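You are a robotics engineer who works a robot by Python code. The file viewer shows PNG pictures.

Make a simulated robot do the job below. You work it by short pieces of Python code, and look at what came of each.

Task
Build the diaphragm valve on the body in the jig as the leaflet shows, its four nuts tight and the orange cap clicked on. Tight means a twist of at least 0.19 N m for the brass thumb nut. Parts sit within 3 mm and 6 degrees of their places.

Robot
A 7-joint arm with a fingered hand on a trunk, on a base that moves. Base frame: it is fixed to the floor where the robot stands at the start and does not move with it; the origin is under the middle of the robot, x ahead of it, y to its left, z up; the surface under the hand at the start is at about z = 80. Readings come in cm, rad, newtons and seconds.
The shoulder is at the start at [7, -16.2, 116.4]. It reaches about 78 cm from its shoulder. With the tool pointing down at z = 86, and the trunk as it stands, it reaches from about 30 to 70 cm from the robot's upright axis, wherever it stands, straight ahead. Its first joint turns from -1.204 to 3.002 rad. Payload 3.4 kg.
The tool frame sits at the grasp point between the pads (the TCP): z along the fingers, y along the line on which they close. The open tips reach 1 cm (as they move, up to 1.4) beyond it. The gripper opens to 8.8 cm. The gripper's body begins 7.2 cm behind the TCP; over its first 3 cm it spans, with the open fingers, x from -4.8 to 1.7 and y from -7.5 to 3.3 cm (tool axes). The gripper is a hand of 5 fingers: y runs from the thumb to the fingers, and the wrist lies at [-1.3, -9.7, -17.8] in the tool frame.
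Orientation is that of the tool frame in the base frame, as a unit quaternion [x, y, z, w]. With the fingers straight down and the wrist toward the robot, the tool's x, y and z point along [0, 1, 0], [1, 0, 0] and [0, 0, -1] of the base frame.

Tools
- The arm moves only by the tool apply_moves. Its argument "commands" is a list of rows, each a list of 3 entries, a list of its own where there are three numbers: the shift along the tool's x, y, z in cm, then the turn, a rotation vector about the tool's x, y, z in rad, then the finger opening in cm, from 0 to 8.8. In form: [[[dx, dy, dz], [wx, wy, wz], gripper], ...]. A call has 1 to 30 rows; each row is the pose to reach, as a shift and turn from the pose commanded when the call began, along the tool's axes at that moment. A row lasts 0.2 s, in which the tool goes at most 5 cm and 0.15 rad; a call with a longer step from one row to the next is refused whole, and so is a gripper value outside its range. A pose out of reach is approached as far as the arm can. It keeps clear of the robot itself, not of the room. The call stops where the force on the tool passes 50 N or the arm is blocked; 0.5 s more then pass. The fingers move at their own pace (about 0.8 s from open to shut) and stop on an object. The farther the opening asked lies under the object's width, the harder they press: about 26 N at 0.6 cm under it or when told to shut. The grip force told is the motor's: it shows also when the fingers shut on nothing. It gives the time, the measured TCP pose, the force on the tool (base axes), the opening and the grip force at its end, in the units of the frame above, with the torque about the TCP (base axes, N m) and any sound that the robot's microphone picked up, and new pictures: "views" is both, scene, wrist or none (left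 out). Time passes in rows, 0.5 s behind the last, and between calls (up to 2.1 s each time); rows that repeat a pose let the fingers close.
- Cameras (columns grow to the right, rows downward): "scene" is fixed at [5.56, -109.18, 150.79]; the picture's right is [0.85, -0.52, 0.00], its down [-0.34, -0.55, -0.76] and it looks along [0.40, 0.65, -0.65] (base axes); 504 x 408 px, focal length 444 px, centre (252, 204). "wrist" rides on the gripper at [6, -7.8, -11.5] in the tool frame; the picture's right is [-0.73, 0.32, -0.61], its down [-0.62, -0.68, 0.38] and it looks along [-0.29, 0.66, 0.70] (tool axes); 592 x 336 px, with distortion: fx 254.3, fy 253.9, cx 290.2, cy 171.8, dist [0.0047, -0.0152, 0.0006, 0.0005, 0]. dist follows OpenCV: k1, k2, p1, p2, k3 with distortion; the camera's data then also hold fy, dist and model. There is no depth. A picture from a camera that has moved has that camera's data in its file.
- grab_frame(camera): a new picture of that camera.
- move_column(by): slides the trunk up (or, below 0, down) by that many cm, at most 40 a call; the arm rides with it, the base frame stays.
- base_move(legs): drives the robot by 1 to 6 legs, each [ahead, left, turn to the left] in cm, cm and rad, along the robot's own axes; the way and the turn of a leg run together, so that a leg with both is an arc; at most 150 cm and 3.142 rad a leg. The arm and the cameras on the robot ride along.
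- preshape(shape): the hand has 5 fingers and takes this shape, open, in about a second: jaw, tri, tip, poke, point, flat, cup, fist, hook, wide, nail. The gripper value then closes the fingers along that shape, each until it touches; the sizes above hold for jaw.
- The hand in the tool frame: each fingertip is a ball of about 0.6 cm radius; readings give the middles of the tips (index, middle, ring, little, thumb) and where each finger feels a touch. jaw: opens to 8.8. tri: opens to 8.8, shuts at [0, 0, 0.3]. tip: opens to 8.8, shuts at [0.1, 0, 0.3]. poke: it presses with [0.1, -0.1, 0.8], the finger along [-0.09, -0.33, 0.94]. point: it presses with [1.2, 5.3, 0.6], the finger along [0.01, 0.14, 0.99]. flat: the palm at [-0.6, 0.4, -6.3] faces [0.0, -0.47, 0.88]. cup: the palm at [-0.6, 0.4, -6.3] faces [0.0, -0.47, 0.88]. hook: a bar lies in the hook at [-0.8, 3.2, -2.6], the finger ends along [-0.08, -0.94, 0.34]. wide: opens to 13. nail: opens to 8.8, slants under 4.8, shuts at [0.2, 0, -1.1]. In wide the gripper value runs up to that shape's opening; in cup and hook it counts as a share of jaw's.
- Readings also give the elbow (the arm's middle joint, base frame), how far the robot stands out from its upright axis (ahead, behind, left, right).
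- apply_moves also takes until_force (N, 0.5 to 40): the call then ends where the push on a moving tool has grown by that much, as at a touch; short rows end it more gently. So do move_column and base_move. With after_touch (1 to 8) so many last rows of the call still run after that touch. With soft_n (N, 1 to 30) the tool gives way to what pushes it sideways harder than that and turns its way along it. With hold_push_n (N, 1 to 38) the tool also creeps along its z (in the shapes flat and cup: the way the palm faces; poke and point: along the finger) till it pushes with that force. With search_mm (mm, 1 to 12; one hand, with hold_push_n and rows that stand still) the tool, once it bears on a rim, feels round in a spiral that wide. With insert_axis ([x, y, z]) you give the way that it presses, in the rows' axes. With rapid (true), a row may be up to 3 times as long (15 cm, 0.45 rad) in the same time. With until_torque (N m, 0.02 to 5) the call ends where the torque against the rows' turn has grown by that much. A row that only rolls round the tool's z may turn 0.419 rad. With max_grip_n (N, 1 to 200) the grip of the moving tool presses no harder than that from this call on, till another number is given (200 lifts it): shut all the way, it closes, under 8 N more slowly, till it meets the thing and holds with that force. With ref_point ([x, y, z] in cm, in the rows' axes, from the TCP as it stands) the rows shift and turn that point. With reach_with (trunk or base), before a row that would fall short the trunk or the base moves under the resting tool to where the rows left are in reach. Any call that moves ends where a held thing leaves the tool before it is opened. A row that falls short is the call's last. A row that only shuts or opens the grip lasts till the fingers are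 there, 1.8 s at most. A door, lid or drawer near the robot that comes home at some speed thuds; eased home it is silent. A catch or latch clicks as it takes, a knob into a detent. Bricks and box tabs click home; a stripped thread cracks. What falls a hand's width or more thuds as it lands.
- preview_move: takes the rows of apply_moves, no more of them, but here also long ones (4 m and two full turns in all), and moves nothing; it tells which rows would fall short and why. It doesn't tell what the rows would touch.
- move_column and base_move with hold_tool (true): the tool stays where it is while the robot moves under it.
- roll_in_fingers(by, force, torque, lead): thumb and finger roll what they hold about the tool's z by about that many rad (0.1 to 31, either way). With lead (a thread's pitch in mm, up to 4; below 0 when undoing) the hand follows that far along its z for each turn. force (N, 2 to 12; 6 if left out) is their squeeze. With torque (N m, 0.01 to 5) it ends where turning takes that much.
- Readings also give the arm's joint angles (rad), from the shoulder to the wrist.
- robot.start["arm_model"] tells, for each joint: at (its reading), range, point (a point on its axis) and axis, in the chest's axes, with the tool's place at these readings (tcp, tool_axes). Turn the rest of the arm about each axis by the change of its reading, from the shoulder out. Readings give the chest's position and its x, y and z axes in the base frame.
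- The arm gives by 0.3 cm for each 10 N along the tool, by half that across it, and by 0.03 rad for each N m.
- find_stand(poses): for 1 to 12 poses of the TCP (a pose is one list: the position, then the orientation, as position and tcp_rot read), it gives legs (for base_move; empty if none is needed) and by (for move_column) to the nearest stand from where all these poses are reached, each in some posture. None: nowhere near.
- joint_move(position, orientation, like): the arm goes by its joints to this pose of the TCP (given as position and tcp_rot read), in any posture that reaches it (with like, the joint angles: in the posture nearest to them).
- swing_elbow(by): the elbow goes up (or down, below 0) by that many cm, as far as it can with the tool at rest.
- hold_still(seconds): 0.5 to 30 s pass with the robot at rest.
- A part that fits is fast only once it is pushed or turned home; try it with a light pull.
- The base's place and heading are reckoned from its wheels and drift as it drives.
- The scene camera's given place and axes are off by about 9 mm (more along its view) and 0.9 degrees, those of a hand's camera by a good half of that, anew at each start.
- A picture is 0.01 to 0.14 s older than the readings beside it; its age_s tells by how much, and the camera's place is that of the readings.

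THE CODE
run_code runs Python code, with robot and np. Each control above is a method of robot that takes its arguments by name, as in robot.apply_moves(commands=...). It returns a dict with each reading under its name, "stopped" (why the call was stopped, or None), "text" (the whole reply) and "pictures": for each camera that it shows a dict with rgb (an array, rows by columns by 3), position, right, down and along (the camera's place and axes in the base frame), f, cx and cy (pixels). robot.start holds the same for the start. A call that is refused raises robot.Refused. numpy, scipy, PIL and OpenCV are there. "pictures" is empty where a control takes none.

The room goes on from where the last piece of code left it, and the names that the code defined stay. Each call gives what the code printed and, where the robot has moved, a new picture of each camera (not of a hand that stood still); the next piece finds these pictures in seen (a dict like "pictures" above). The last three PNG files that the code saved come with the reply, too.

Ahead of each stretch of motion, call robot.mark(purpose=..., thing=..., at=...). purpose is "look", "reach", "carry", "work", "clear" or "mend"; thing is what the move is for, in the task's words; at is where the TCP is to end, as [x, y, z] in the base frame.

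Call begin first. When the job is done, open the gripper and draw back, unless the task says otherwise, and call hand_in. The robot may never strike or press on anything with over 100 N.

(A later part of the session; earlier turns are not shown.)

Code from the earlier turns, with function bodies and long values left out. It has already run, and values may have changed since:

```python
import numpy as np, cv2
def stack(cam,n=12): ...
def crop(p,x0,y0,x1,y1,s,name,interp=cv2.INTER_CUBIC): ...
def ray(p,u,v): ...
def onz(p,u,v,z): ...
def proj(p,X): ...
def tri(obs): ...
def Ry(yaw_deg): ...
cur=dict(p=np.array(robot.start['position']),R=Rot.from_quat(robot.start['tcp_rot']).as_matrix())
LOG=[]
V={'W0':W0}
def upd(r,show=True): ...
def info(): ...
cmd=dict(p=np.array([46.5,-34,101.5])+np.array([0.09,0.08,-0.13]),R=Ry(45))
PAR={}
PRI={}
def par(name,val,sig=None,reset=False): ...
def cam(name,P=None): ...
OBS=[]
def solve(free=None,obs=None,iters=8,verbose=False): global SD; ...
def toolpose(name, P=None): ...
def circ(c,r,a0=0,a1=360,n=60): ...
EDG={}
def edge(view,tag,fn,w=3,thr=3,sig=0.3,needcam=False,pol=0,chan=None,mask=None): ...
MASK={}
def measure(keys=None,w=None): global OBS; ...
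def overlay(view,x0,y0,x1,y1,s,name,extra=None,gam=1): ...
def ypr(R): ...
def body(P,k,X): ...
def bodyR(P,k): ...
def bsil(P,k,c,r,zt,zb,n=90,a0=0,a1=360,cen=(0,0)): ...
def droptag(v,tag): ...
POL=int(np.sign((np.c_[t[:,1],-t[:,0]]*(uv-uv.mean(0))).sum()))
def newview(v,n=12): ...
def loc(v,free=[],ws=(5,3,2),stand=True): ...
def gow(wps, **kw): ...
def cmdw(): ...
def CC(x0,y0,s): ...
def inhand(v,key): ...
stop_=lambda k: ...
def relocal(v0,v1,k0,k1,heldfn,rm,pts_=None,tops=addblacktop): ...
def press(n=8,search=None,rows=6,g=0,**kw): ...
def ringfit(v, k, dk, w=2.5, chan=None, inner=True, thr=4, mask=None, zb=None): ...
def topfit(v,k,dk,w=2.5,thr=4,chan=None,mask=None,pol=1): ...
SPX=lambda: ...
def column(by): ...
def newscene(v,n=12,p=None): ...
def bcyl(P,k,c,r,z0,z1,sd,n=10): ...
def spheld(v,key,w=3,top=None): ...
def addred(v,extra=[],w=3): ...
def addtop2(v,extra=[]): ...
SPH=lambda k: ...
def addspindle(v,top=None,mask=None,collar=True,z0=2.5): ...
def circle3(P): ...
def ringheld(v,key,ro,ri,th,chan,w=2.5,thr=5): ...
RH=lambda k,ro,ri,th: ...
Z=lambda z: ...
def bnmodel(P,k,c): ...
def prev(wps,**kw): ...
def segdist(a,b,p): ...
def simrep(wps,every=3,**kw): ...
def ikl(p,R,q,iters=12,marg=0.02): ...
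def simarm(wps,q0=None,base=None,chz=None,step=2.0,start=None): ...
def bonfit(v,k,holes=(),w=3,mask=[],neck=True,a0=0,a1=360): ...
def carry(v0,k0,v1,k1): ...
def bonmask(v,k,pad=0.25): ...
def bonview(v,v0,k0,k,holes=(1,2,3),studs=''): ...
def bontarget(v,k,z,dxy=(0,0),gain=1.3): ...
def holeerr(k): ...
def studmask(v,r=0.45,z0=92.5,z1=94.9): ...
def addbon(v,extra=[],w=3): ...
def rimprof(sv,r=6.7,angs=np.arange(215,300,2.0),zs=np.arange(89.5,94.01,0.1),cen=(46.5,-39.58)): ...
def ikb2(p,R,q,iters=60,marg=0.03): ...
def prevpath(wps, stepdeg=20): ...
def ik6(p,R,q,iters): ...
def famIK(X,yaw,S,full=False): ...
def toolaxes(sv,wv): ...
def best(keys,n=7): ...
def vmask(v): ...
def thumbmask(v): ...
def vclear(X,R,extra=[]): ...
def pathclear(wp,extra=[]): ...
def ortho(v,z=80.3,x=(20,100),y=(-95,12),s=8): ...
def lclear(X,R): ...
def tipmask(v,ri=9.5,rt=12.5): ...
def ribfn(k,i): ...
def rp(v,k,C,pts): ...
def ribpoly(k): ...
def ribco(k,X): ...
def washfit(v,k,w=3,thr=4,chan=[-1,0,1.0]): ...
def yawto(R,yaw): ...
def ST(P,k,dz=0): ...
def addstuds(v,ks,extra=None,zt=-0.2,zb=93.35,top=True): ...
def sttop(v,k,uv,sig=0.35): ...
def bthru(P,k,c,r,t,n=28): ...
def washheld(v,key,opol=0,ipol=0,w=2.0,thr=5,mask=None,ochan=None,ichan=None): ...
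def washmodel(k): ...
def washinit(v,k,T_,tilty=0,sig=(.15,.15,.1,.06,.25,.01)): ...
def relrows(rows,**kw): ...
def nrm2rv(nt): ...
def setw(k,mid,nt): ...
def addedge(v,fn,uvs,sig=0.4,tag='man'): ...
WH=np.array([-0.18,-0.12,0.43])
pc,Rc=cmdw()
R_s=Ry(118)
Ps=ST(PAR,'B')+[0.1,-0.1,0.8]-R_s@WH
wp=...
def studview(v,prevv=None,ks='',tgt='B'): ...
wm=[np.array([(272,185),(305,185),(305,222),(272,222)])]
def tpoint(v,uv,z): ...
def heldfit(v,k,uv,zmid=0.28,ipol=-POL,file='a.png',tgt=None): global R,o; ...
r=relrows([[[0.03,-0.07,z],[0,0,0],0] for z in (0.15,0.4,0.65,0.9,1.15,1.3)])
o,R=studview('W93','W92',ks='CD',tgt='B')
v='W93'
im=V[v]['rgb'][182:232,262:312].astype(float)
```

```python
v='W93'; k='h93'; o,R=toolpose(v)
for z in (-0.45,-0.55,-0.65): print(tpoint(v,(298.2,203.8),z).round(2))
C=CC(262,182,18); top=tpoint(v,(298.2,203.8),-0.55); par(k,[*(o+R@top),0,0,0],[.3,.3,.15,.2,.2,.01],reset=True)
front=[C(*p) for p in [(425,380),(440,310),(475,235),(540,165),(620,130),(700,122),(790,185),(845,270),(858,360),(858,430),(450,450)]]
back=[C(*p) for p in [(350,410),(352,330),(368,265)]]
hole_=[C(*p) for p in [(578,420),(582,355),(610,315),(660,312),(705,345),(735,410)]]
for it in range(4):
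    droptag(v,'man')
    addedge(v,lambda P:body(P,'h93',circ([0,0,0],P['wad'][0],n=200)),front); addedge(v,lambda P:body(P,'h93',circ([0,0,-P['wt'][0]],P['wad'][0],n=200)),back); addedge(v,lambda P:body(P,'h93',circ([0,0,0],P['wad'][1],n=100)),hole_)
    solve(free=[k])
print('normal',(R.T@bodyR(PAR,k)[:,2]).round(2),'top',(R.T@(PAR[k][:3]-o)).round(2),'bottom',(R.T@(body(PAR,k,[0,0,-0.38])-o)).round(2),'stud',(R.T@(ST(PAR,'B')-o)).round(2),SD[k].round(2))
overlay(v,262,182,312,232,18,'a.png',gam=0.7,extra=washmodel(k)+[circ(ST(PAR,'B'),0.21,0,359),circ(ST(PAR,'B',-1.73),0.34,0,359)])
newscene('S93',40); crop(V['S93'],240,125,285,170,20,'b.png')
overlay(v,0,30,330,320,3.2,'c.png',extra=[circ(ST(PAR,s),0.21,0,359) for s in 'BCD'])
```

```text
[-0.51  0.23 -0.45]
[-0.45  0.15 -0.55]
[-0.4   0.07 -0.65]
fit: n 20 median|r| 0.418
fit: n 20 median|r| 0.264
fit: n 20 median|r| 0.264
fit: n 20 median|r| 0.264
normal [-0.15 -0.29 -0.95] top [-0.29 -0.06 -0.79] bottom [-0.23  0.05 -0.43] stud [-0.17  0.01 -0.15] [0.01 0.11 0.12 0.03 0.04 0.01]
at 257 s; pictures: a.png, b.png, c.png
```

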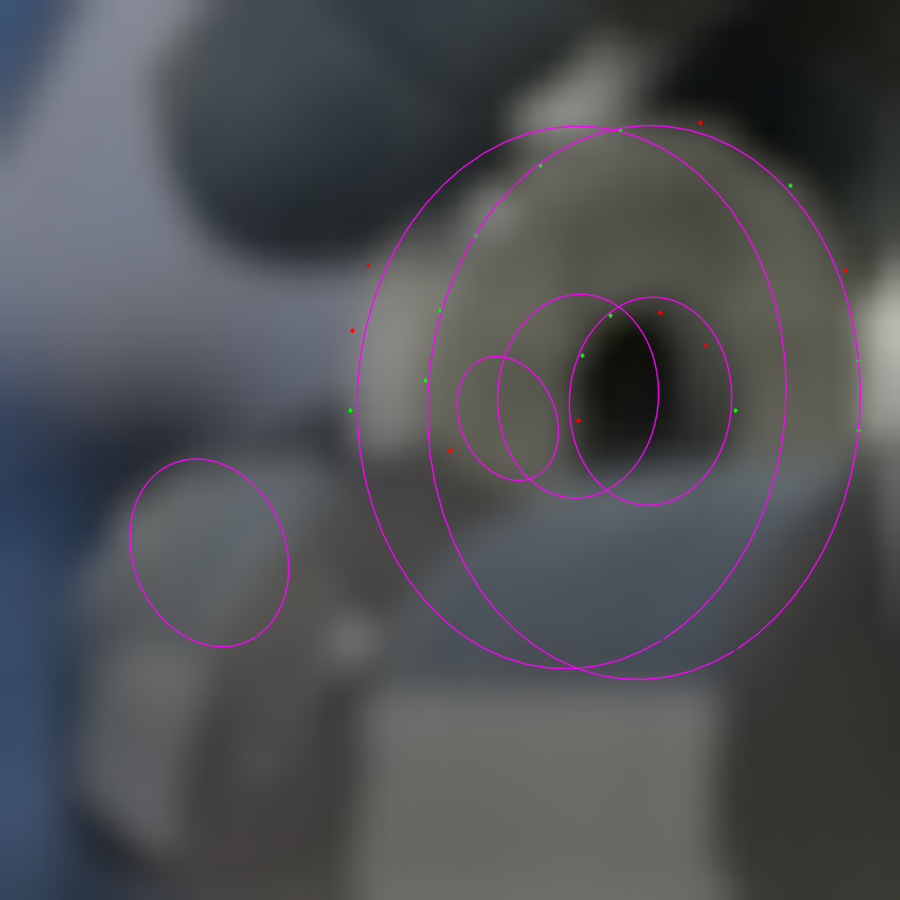

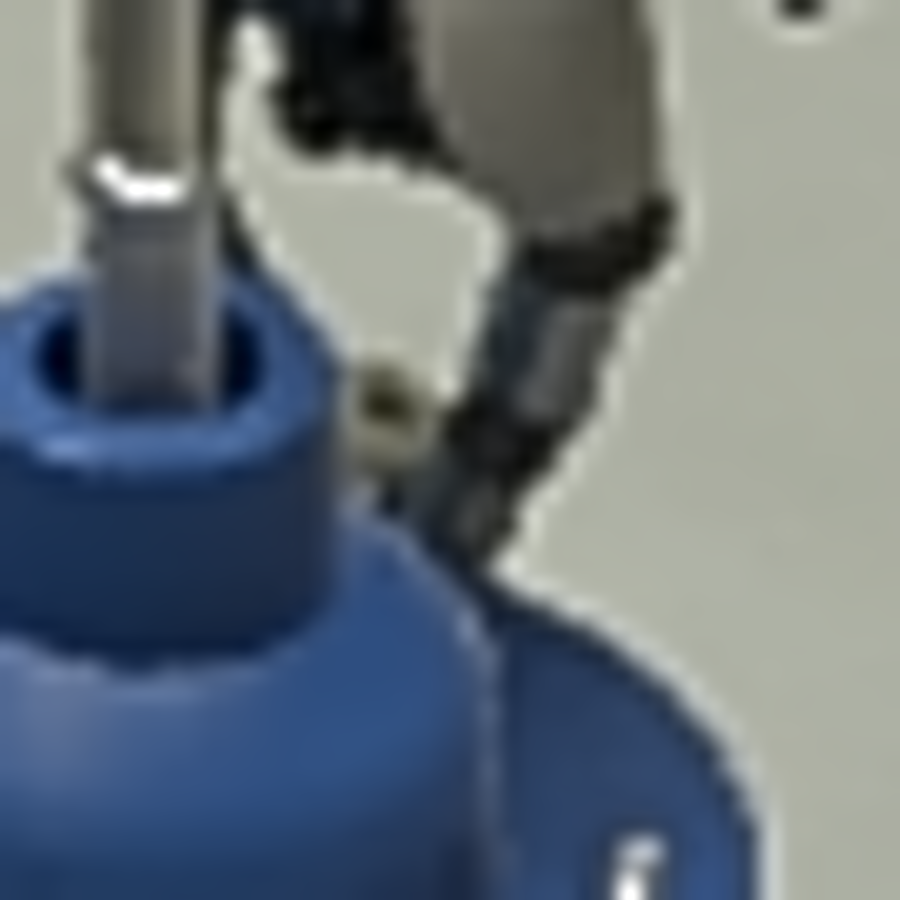

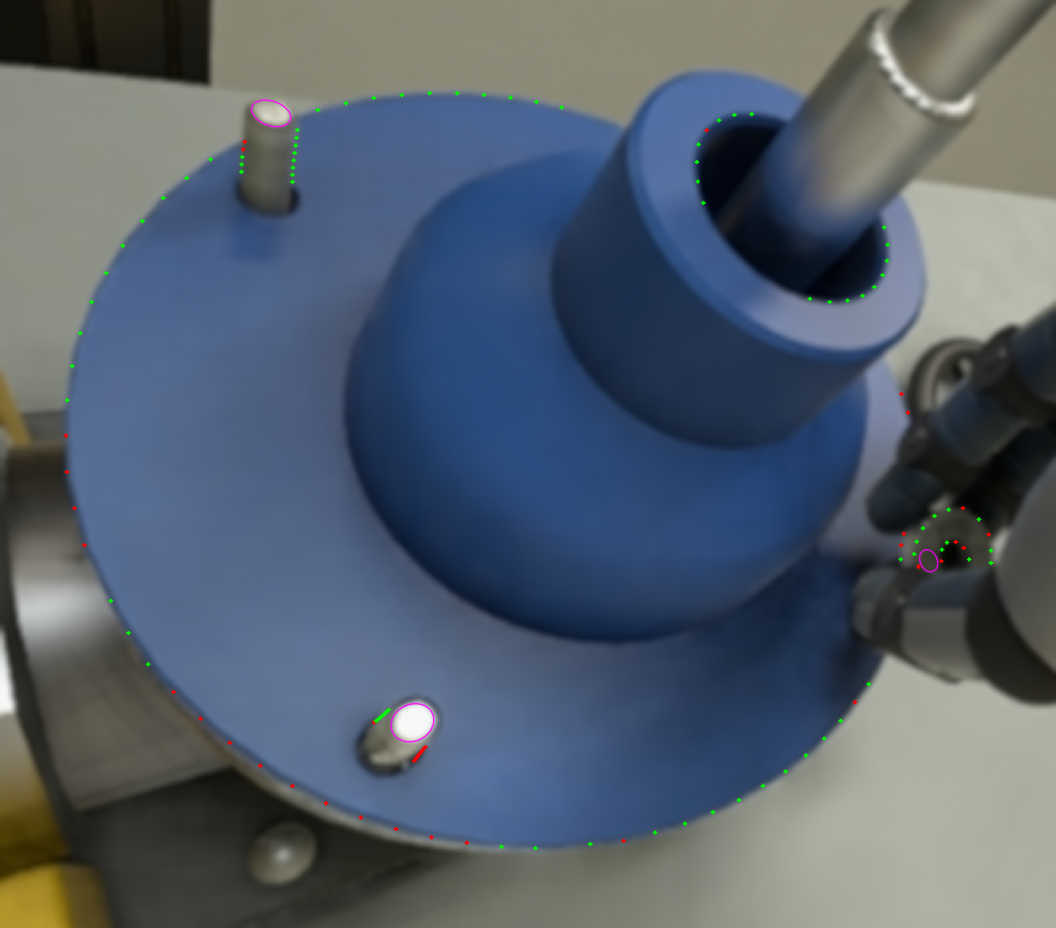

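```python
import inspect
info()
```

```text
    shape tri
    fingertips [[0.77, 0.77, 0.21], [-0.72, 0.94, 0.21], [-2.09, -0.61, -4.79], [-3.12, -0.67, -5.43], [0.09, -1.17, 0.14]]
    joint angles [1.262, 0.478, -1.803, 1.541, 1.913, -0.822, -1.145]
    elbow [46.81, -66.49, 122.73]
    robot x, y, heading [10.04, -41.93, 0.102]
    chest position [10.02, -42.46, 132.16]
at 257 s; pictures: none, as the robot has not moved
```

```python
from PIL import Image
def big(v,x0,y0,x1,y1,s,gam=0.7):
    im=cv2.resize(V[v]['rgb'][y0:y1,x0:x1].astype(np.float32),None,fx=s,fy=s,interpolation=cv2.INTER_CUBIC)
    return (255*(np.clip(im,0,255)/255)**gam).astype(np.uint8)
Image.fromarray(np.hstack([big('W92',262,178,322,238,12),big('W93',262,178,322,238,12)])).save('a.png')
Image.fromarray(big('W93',200,120,400,300,5)).save('b.png')
print([k for k in V.keys()][-8:])
print(cur, cmd)
```

```text
['W88', 'S88', 'W89', 'W90', 'W91', 'W92', 'W93', 'S93']
{'p': array([ 51.39, -36.62,  94.63]), 'R': array([[-0.88575189, -0.46415271,  0.00242009],
       [-0.46415671,  0.88575189, -0.00146405],
       [-0.00146405, -0.00242009, -0.999996  ]]), 'r': {'stopped': None, 'text': "time: 257.3\nposition: [51.39, -36.62, 94.63]\ntcp_rot: [-0.239, 0.971, -0.001, 0.001]\nwrist_force: [-0.9, 0.5, 0.9]\nmoment: [-0.01, -0.02, -0.02]\ngrip_width: 0.95\ngrasp_force: 1.7\nshape: tri\nfingertips: [[0.77, 0.77, 0.21], [-0.72, 0.94, 0.21], [-2.09, -0.61, -4.79], [-3.12, -0.67, -5.43], [0.09, -1.17, 0.14]]\njoint angles: [1.262, 0.478, -1.803, 1.541, 1.913, -0.822, -1.145]\nelbow: [46.81, -66.49, 122.73]\njoints allow a turn about the tool's z of: [0.349, -2.094]\ntrunk travel left (down, up): [-80.5, 13.5]\nrobot x, y, heading: [10.04, -41.93, 0.102]\nstands out: [52.2, 26.1, 26.1, 35.0]\nchest position: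 [10.02, -42.46, 132.16]\nchest axes: [[0.9945, 0.105, -0.0009], [-0.105, 0.9945, 0.0013], [0.0011, -0.0012, 1.0]]", 'time': 257.3, 'position': [51.39, -36.62, 94.63], 'tcp_rot': [-0.239, 0.971, -0.001, 0.001], 'wrist_force': [-0.9, 0.5, 0.9], 'moment': [-0.01, -0.02, -0.02], 'grip_width': 0.95, 'grasp_force': 1.7, 'shape': 'tri', 'fingertips': [[0.77, 0.77, 0.21], [-0.72, 0.94, 0.21], [-2.09, -0.61, -4.79], [-3.12, -0.67, -5.43], [0.09, -1.17, 0.14]], 'joint angles': [1.262, 0.478, -1.803, 1.541, 1.913, -0.822, -1.145], 'elbow': [46.81, -66.49, 122.73], "joints allow a turn about the tool's z of": [0.349, -2.094], 'trunk travel left (down, up)': [-80.5, 13.5], 'robot x, y, heading': [10.04, -41.93, 0.102], 'stands out': [52.2, 26.1, 26.1, 35.0], 'chest position': [10.02, -42.46, 132.16], 'chest axes': [[0.9945, 0.105, -0.0009], [-0.105, 0.9945, 0.0013], [0.0011, -0.0012, 1.0]], 'pictures': {}}, 'stand': 5, 'g': 0} {'p': array([ 51.58009882, -36.67203401,  94.66813145]), 'R': array([[-0.88243819, -0.47042837,  0.        ],
       [-0.47042837,  0.88243819,  0.        ],
       [ 0.        ,  0.        , -1.        ]])}
at 257 s; pictures: a.png, b.png
```

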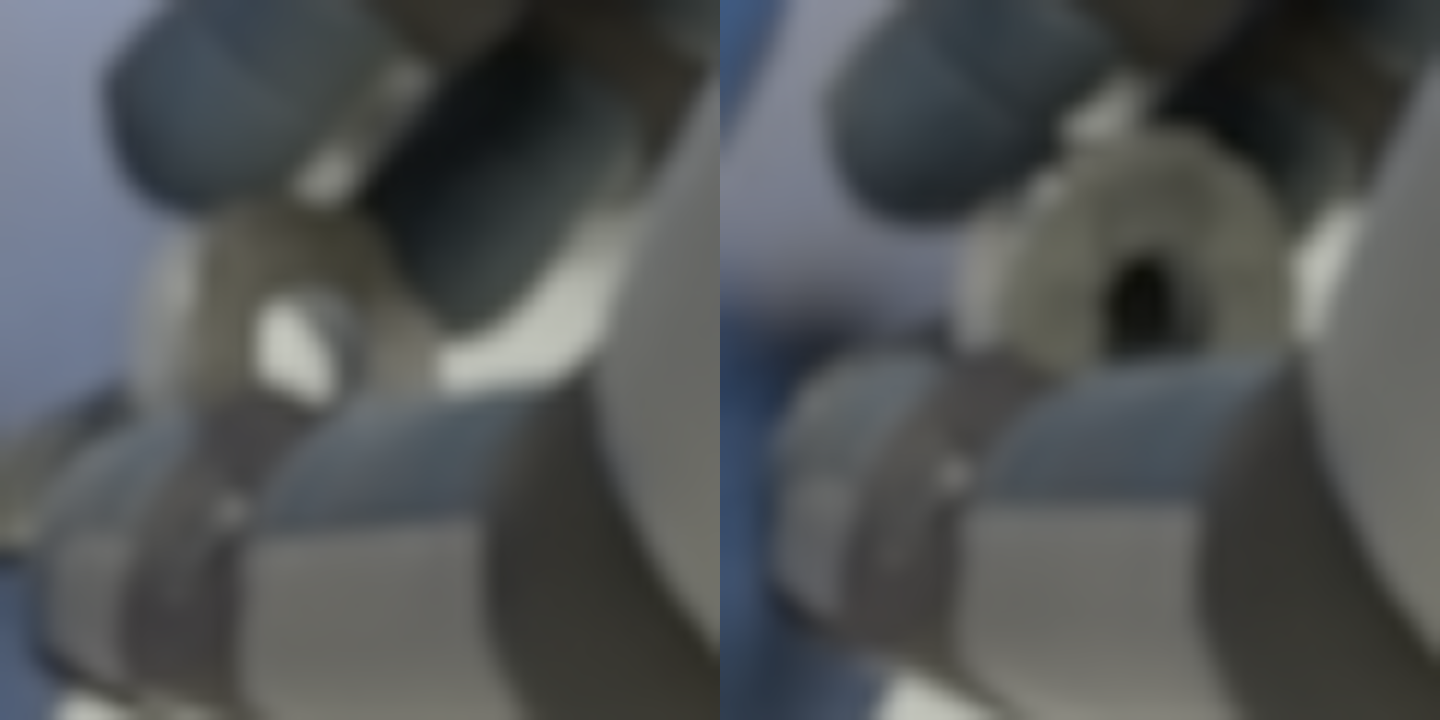

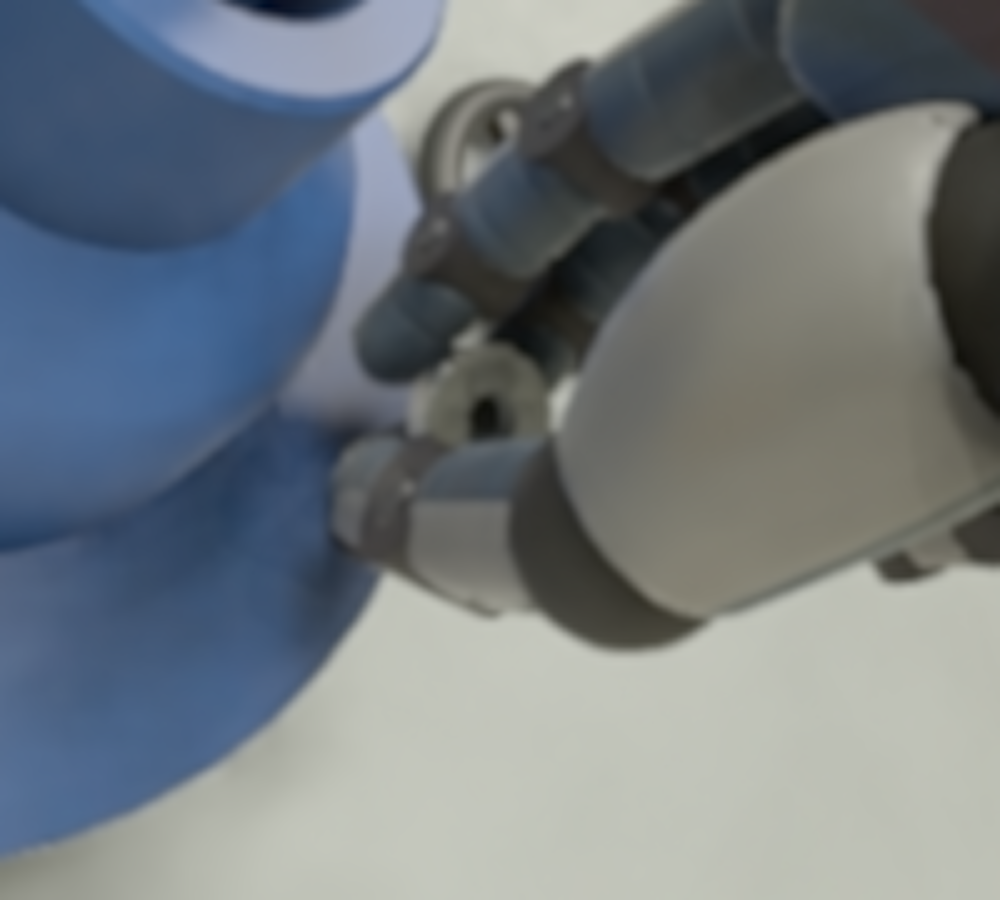

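```python
q=stack('wrist',24)
d=np.abs(q['rgb']-V['W93']['rgb']).mean(2)
print(d[185:215,280:315].mean(), d[100:150,100:200].mean())
r=robot.grab_frame(camera='wrist'); print(r['text'][:600])
print(V['W92'].keys())
for k in ['W89','W90','W91','W92','W93']:
    print(k,{kk:V[k][kk] for kk in V[k] if kk not in('rgb',) and kk in ('tips','fingertips','g','p','grip')})
s=stack('scene',48)
c=cam('S93'); uv=proj(c,ST(PAR,'B')[None])[0]; print(uv)
x0,y0=int(uv[0])-20,int(uv[1])-20
im=cv2.resize(s['rgb'][y0:y0+40,x0:x0+40].astype(np.float32),None,fx=22,fy=22,interpolation=cv2.INTER_CUBIC)
Image.fromarray((255*(np.clip(im,0,255)/255)**0.7).astype(np.uint8)).save('a.png')
```

```text
0.81238097 1.1219889
taken
dict_keys(['position', 'right', 'down', 'along', 'f', 'cx', 'cy', 'fy', 'dist', 'model', 'age_s', 'rgb', 'tcp', 'R', 'stand', 'tips', 'Rc', 'name', 'sp'])
W89 {'tips': array([[ 0.74,  1.97,  0.29],
       [-0.76,  2.02,  0.27],
       [-2.09, -0.56, -4.57],
       [-3.16, -0.71, -5.25],
       [ 0.03, -1.97,  0.21]])}
W90 {'tips': array([[ 0.76,  0.93,  0.43],
       [-0.72,  1.17,  0.36],
       [-2.1 , -0.66, -4.72],
       [-3.  , -0.69, -5.24],
       [ 0.02, -1.44,  0.16]])}
W91 {'tips': array([[ 0.77,  0.77,  0.21],
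       [-0.79,  1.11,  0.25],
       [-2.09, -0.61, -4.79],
       [-3.12, -0.67, -5.43],
       [ 0.02, -1.44,  0.16]])}
W92 {'tips': array([[ 0.77,  0.77,  0.21],
       [-0.79,  1.11,  0.25],
       [-2.09, -0.61, -4.79],
       [-3.12, -0.67, -5.43],
       [-0.02, -1.43,  0.3 ]])}
W93 {'tips': array([[ 0.77,  0.77,  0.21],
       [-0.72,  0.94,  0.21],
       [-2.09, -0.61, -4.79],
       [-3.12, -0.67, -5.43],
       [ 0.09, -1.17,  0.14]])}
[257.99282687 147.30966285]
at 257 s; pictures: a.png
```

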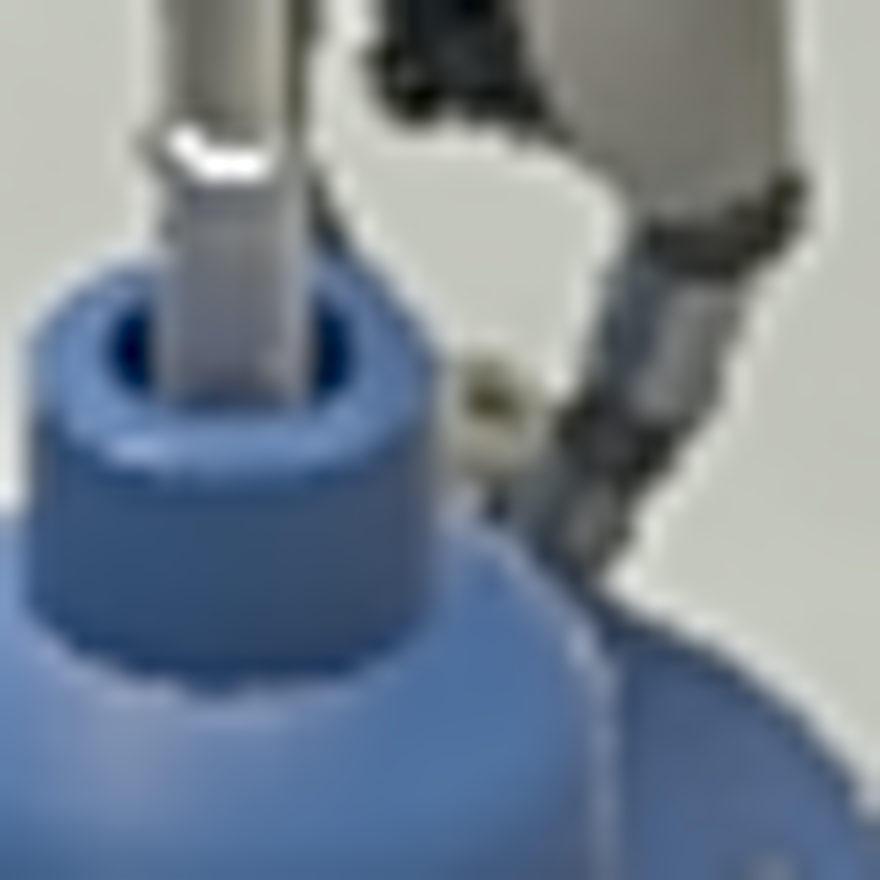

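```python
V['S93']['rgb']=s['rgb']
print([ (o['view'],o.get('tag',o.get('name'))) for o in OBS if o['view']=='S93'][:40])
print([k for k in PAR.keys()][-30:])
```

```text
[]
['sv', 'wt', 'h76', 'v_W77', 'h77', 'v_W78', 'h78', 'v_W79', 'h79', 'v_W80', 'h80', 'v_W81', 'v_W82', 'h82', 'v_W83', 'h83', 'v_W84', 'w1d', 'v_W85', 'v_W86', 'v_W87', 'v_W88', 'w3b', 'v_W89', 'v_W90', 'v_W91', 'v_W92', 'h92', 'v_W93', 'h93']
at 257 s; pictures: none, as the robot has not moved
```

```python
d=PAR['bnd']; print(d)
c=cam('S93')
ex=[body(PAR,'bo',circ([0,0,d[3]],d[4],0,359)),body(PAR,'bo',circ([0,0,d[3]],d[2],0,359)),body(PAR,'bo',circ([0,0,d[1]],d[0],0,359))]
for k in 'ABCD':
    S=ST(PAR,k); ex+= [circ(S,0.22,0,359),circ([S[0],S[1],93.0],0.295,0,359)]
ex+=washmodel('h93')
overlay('S93',222,120,282,180,16,'a.png',extra=ex,gam=0.7)
X,res=tri([(cam('S93'),258.86,144.68),(cam('W93'),298.2,203.8)])
o,R=toolpose('W93'); print(X,res,(R.T@(X-o)).round(2),(R.T@(ST(PAR,'B')-o)).round(2))
```

```text
[6.67577519 1.12077776 2.         7.46809188 1.28019373 4.8       ]
[ 51.5250086  -36.44750615  95.45849451] [array([-0.1, -0.1]), array([-0.3,  0.3])] [-0.26 -0.14 -0.87] [-0.17  0.01 -0.15]
at 257 s; pictures: a.png
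```

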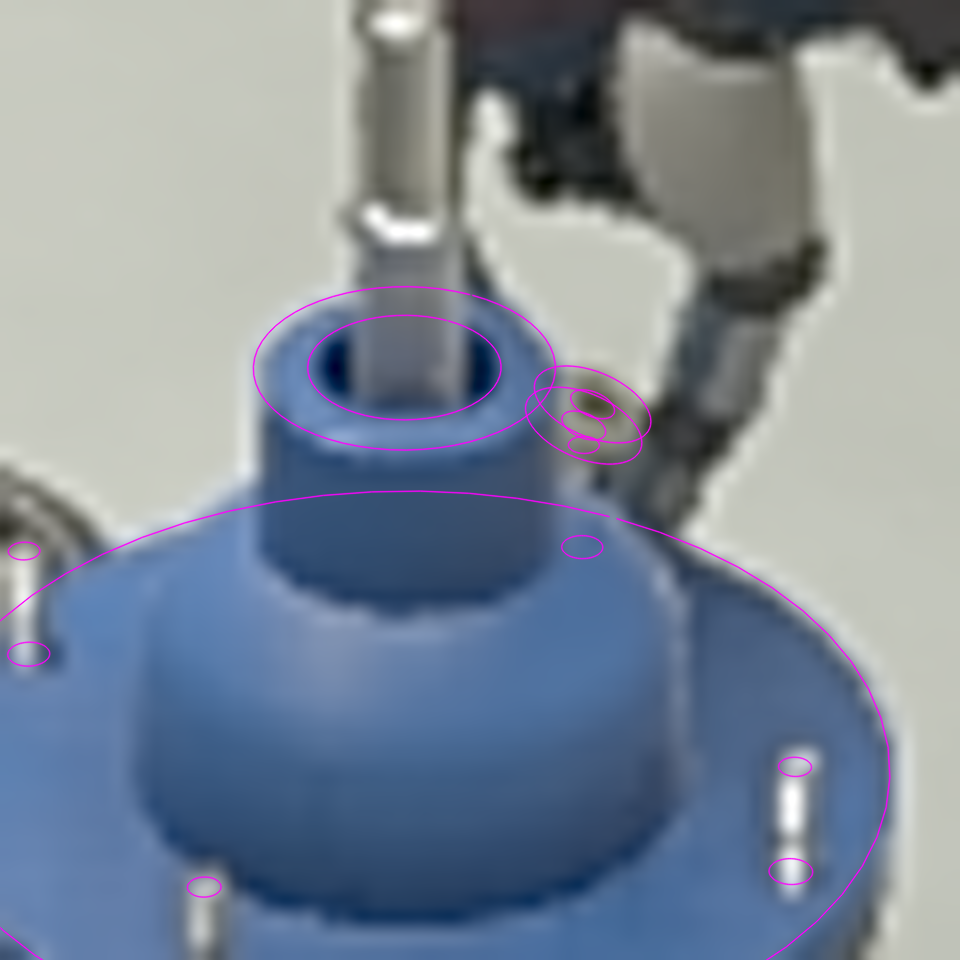

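```python
robot.mark(purpose='mend',thing='washer',at=[51.3,-36.67,94.63])
r=relrows([[[0.06,0.02,0],[0,0,0],0],[[0.12,0.04,0],[0,0,0],0]])
print(r['position'],r['grip_width'],r['fingertips'])
o,R=studview('W94','W93','', 'B') if False else (None,None)
newview('W94',24); PRI['v_W94']=(PAR['v_W93'].copy(),np.array([.15,.15,.08,.002,.002,.002])); PAR['v_W94'][:]=PRI['v_W94'][0]
print([k for k in EDG if k[0]=='W93'])
Image.fromarray(np.hstack([big('W93',262,178,322,238,12),big('W94',262,178,322,238,12)])).save('a.png')
```

```text
t 258.2 p [51.31, -36.62, 94.55] ypr [117.77   0.     0.  ] F [1.1, 1.0, 0.7] M [0.01, -0.01, 0.01] g 0.0 1.6 stop None
    touch : [None, [-0.47, 0.32, 0.32], None, None, [-0.27, -0.22, 0.35]]
    joints allow a turn about the tool's z of : [0.349, -2.269]
    heard : thud
[51.31, -36.62, 94.55] 0.0 [[0.81, 0.19, 0.3], [-0.69, 0.76, 0.38], [-2.05, -0.63, -4.67], [-3.05, -0.68, -5.19], [0.03, -0.81, 0.27]]
[('W93', 'bo_f'), ('W93', 'bo_b'), ('W93', 'studC1'), ('W93', 'studC-1'), ('W93', 'studD1'), ('W93', 'studD-1'), ('W93', 'studB1'), ('W93', 'studB-1')]
at 259 s; pictures: scene, wrist, a.png
```

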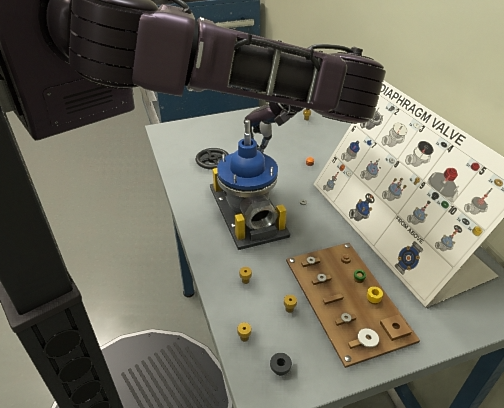

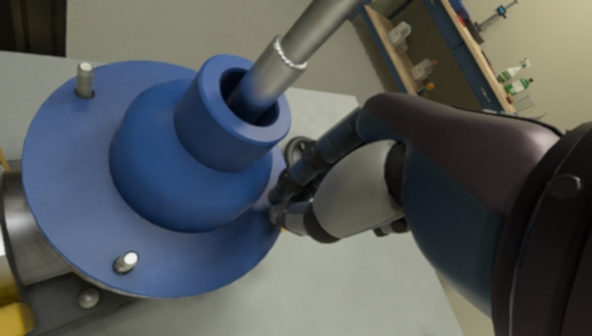

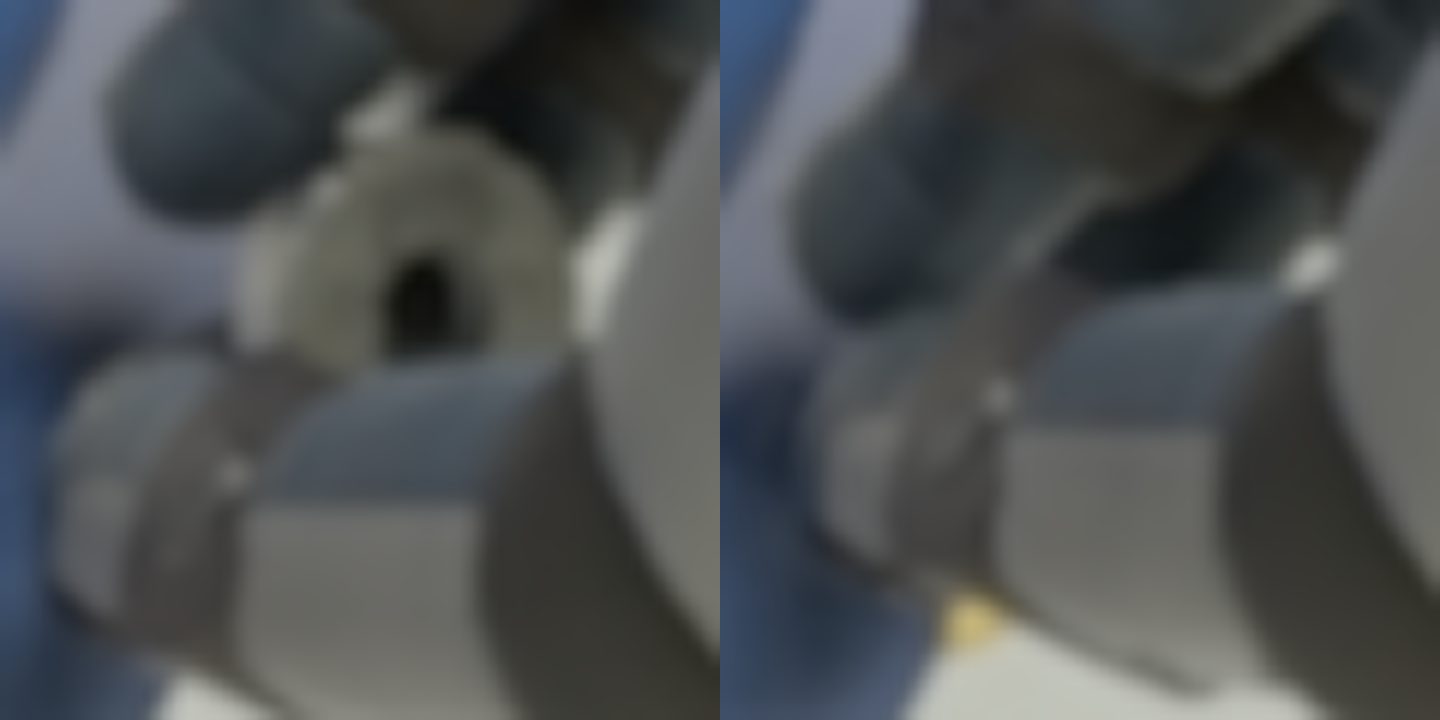

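```python
v='W94'
addbon(v,wm); addstuds(v,'CD'); loc(v,stand=False,ws=(4,3,2)); o,R=toolpose(v); print('stud in tool',(R.T@(ST(PAR,'B')-o)).round(2),ypr(R),o)
print(PAR['sv'])
newscene('S94',48)
print(onz(cam('S94'),304,202,80.5) if True else None)
c=cam(v)
ims=[]
for k in 'CD':
    uv=proj(c,ST(PAR,k)[None])[0]; x0,y0=int(uv[0])-20,int(uv[1])-14
    S=ST(PAR,k)
    overlay(v,x0,y0,x0+40,y0+44,14,'t.png',extra=[circ(S,0.22,0,359),circ(S-[0,0,0.2],0.295,0,359),circ([S[0],S[1],93.0],0.295,0,359)],gam=0.9)
    ims.append(np.vstack([np.array(Image.open('t.png')),big(v,x0,y0,x0+40,y0+44,14,0.9)]))
Image.fromarray(np.hstack(ims)).save('a.png')
Image.fromarray(big('S94',270,175,340,230,12,1)).save('b.png')
```

```text
fit: n 101 median|r| 0.186
fit: n 101 median|r| 0.18
fit: n 101 median|r| 0.18
v_W94 [ 0.2072  0.0414 -0.0333 -0.0015 -0.0023  0.0007] +- [0.008 0.014 0.007 0.001 0.001 0.001]
stud in tool [-0.27 -0.06 -0.19] [117.69   0.25  -0.03] [ 51.10632751 -36.44741037  94.55080427]
[ 46.46681073 -39.58239238   0.57964593   5.8641982   94.73813145   0.22         0.29502764]
[ 59.9318252  -44.27342213  80.5       ]
at 259 s; pictures: t.png, a.png, b.png
```

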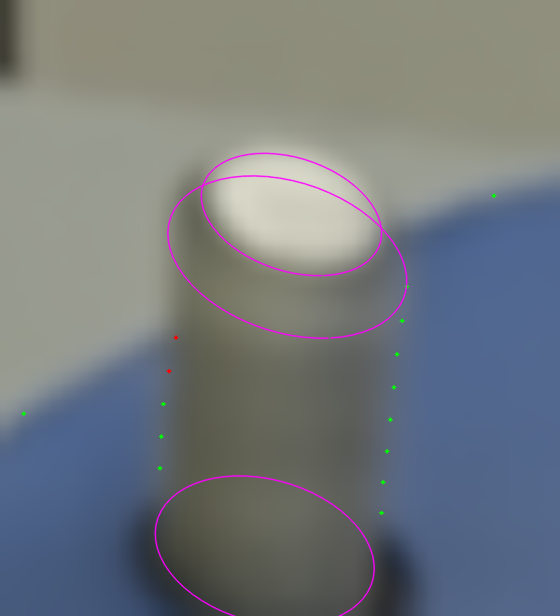

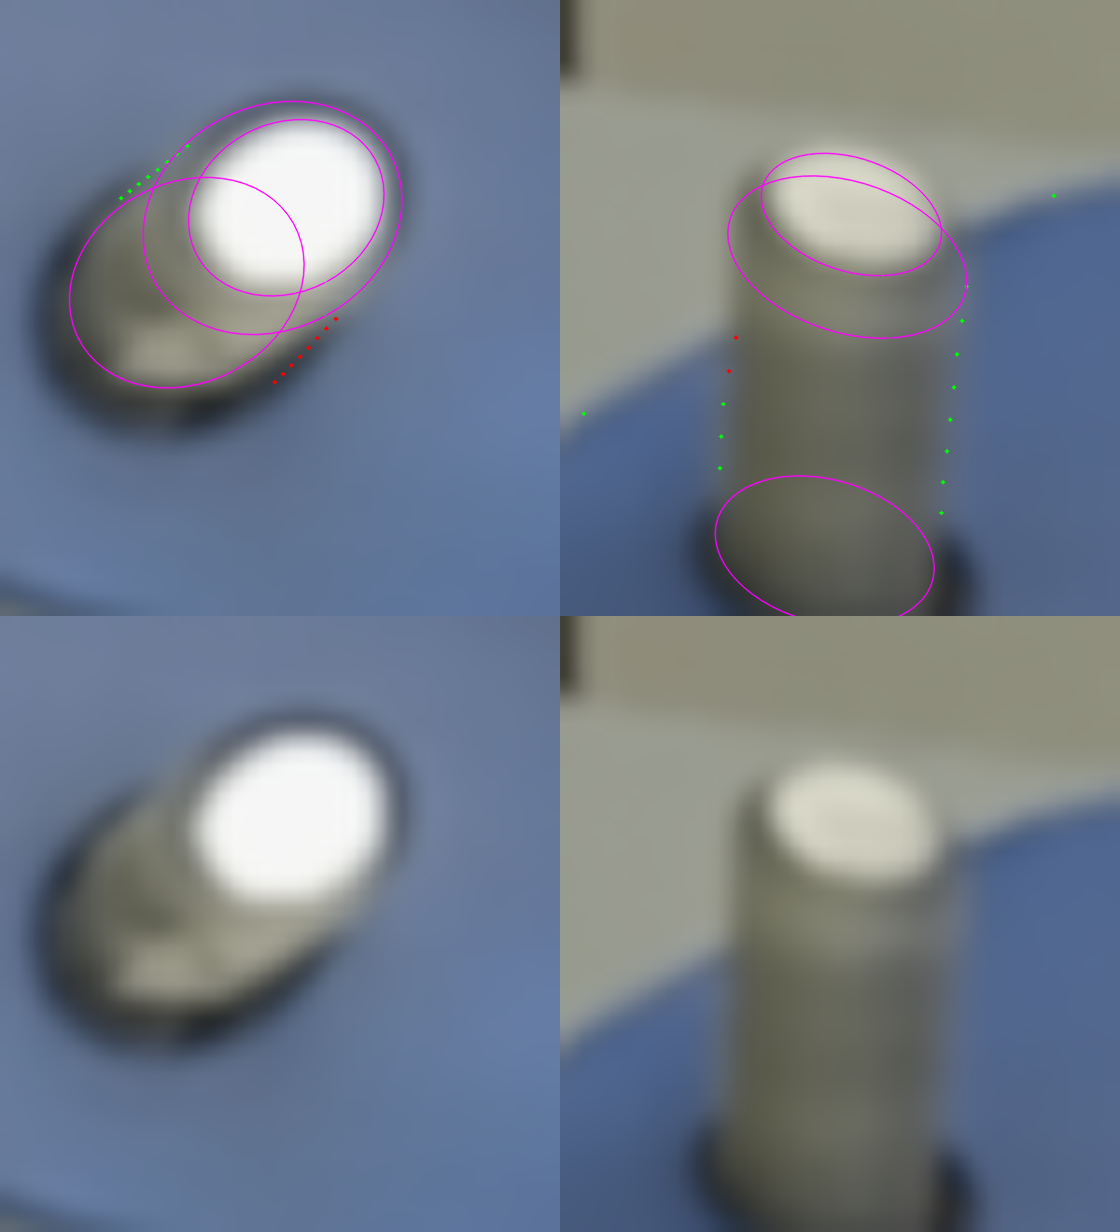

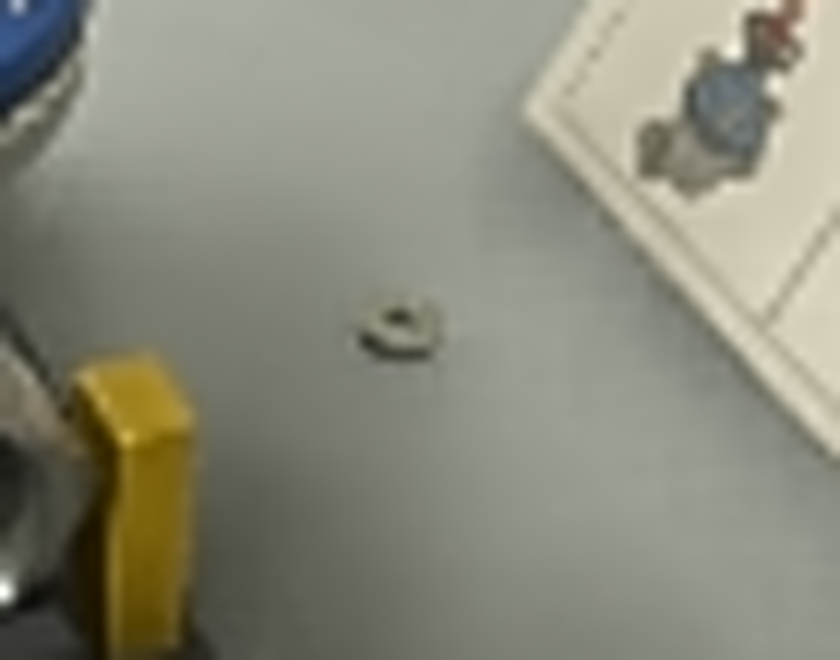

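```python
T=[LOG[-1]['touch']]
for i in range(8):
    r=upd(robot.hold_still(seconds=0.5),show=False); print(r['time'],r['position'],r.get('touch'),r['fingertips'][:2],r['fingertips'][4])
    if r.get('touch')==T[-1]: break
    T.append(r.get('touch'))
M=np.array([t[1] for t in T if t and t[1]]); Th=np.array([t[4] for t in T if t and t[4]])
print(M.mean(0),M.std(0),Th.mean(0),Th.std(0))
```

```text
259.2 [51.3, -36.6, 94.54] [None, [-0.48, 0.24, 0.41], None, None, [-0.01, -0.29, 0.16]] [[0.68, 0.13, 0.26], [-0.62, 0.64, 0.42]] [0.01, -0.89, 0.21]
259.7 [51.31, -36.6, 94.54] [None, [-0.49, 0.23, 0.48], None, None, [-0.03, -0.33, 0.12]] [[0.68, 0.13, 0.26], [-0.62, 0.64, 0.42]] [0.01, -0.89, 0.21]
260.2 [51.31, -36.6, 94.54] [None, [-0.5, 0.21, 0.38], None, None, [-0.05, -0.29, 0.23]] [[0.68, 0.13, 0.26], [-0.62, 0.64, 0.42]] [0.01, -0.89, 0.21]
260.7 [51.31, -36.6, 94.54] [None, [-0.48, 0.24, 0.4], None, None, [-0.01, -0.3, 0.22]] [[0.68, 0.13, 0.26], [-0.62, 0.64, 0.42]] [0.01, -0.89, 0.21]
261.2 [51.31, -36.6, 94.54] [None, [-0.47, 0.19, 0.34], None, None, [-0.04, -0.31, 0.2]] [[0.68, 0.13, 0.26], [-0.62, 0.64, 0.42]] [0.01, -0.89, 0.21]
261.7 [51.31, -36.6, 94.54] [None, [-0.51, 0.21, 0.37], None, None, [0.01, -0.32, 0.2]] [[0.68, 0.13, 0.26], [-0.62, 0.64, 0.42]] [0.01, -0.89, 0.21]
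262.2 [51.31, -36.6, 94.54] [None, [-0.47, 0.18, 0.34], None, None, [-0.03, -0.24, 0.25]] [[0.68, 0.13, 0.26], [-0.62, 0.64, 0.42]] [0.01, -0.89, 0.21]
262.8 [51.31, -36.6, 94.54] [None, [-0.46, 0.2, 0.42], None, None, [0.0, -0.33, 0.13]] [[0.68, 0.13, 0.26], [-0.62, 0.64, 0.42]] [0.01, -0.89, 0.21]
[-0.48111111  0.22444444  0.38444444] [0.01523479 0.03918932 0.04669311] [-0.04777778 -0.29222222  0.20666667] [0.08066085 0.03644715 0.06565905]
at 263 s; pictures: scene, wrist
```

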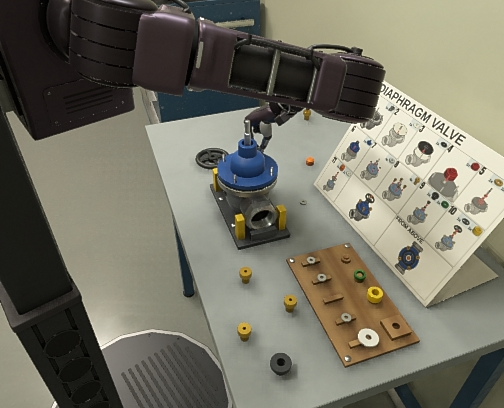

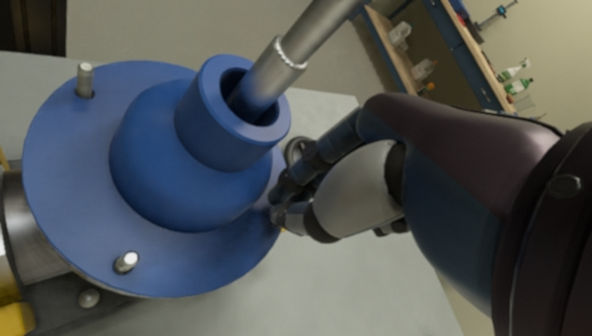

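```python
for v in ['W88','W89','W90','W91','W92','W93','W94']:
    o,R=toolpose(v); print(v,o.round(2),np.round(V[v]['tcp'],2),PAR['v_'+v].round(3),'w3b top in tool',(R.T@(PAR['w3b'][:3]-o)).round(2), sum(1 for ob in OBS if ob['view']==v))
print(PAR['w3b'],PAR['rib3'],PAR['ribd'],PAR['h92'])
o,R=toolpose('W92'); print((R.T@(PAR['h92'][:3]-o)).round(2))
Image.fromarray(np.vstack([np.hstack([big(v,262,182,317,232,13) for v in ('W89','W90')]),np.hstack([big(v,262,182,317,232,13) for v in ('W91','W92')])])).save('a.png')
```

```text
W88 [ 47.25 -71.26  85.95] [ 47.39 -71.49  85.86] [ 0.375  0.045  0.052  0.003  0.002 -0.   ] w3b top in tool [ 0.35 -0.06  3.76] 13
W89 [ 46.85 -71.14  82.19] [ 46.96 -71.36  82.11] [ 0.299 -0.    -0.013  0.003  0.004  0.   ] w3b top in tool [-0.08 -0.12 -0.01] 10
W90 [ 46.57 -71.2   82.18] [ 46.93 -71.38  82.07] [0. 0. 0. 0. 0. 0.] w3b top in tool [-0.34 -0.01 -0.02] 0
W91 [ 46.45 -71.42  84.03] [ 46.82 -71.41  83.77] [0. 0. 0. 0. 0. 0.] w3b top in tool [-0.42  0.23  1.83] 0
W92 [ 51.15 -36.39  95.85] [ 51.26 -36.57  95.92] [ 0.303  0.119  0.01  -0.002 -0.002  0.001] w3b top in tool [ 20.   -28.82  13.79] 9
W93 [ 51.23 -36.45  94.58] [ 51.39 -36.62  94.63] [ 0.26   0.037  0.02  -0.002 -0.001  0.001] w3b top in tool [ 20.02 -28.75  12.54] 9
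W94 [ 51.11 -36.45  94.55] [ 51.31 -36.62  94.55] [ 0.207  0.041 -0.033 -0.001 -0.002  0.001] w3b top in tool [ 19.91 -28.83  12.47] 6
[ 46.90306676 -71.27005042  82.19393906] [ 46.82129228 -71.2356706   -0.1959104 ] [ 3.90110372  0.86565564 81.73825182] [ 51.36602847 -36.28906313  95.74814691   0.06873814  -0.00918933  -0.00001386]
[-0.24 -0.    0.1 ]
at 263 s; pictures: a.png
```

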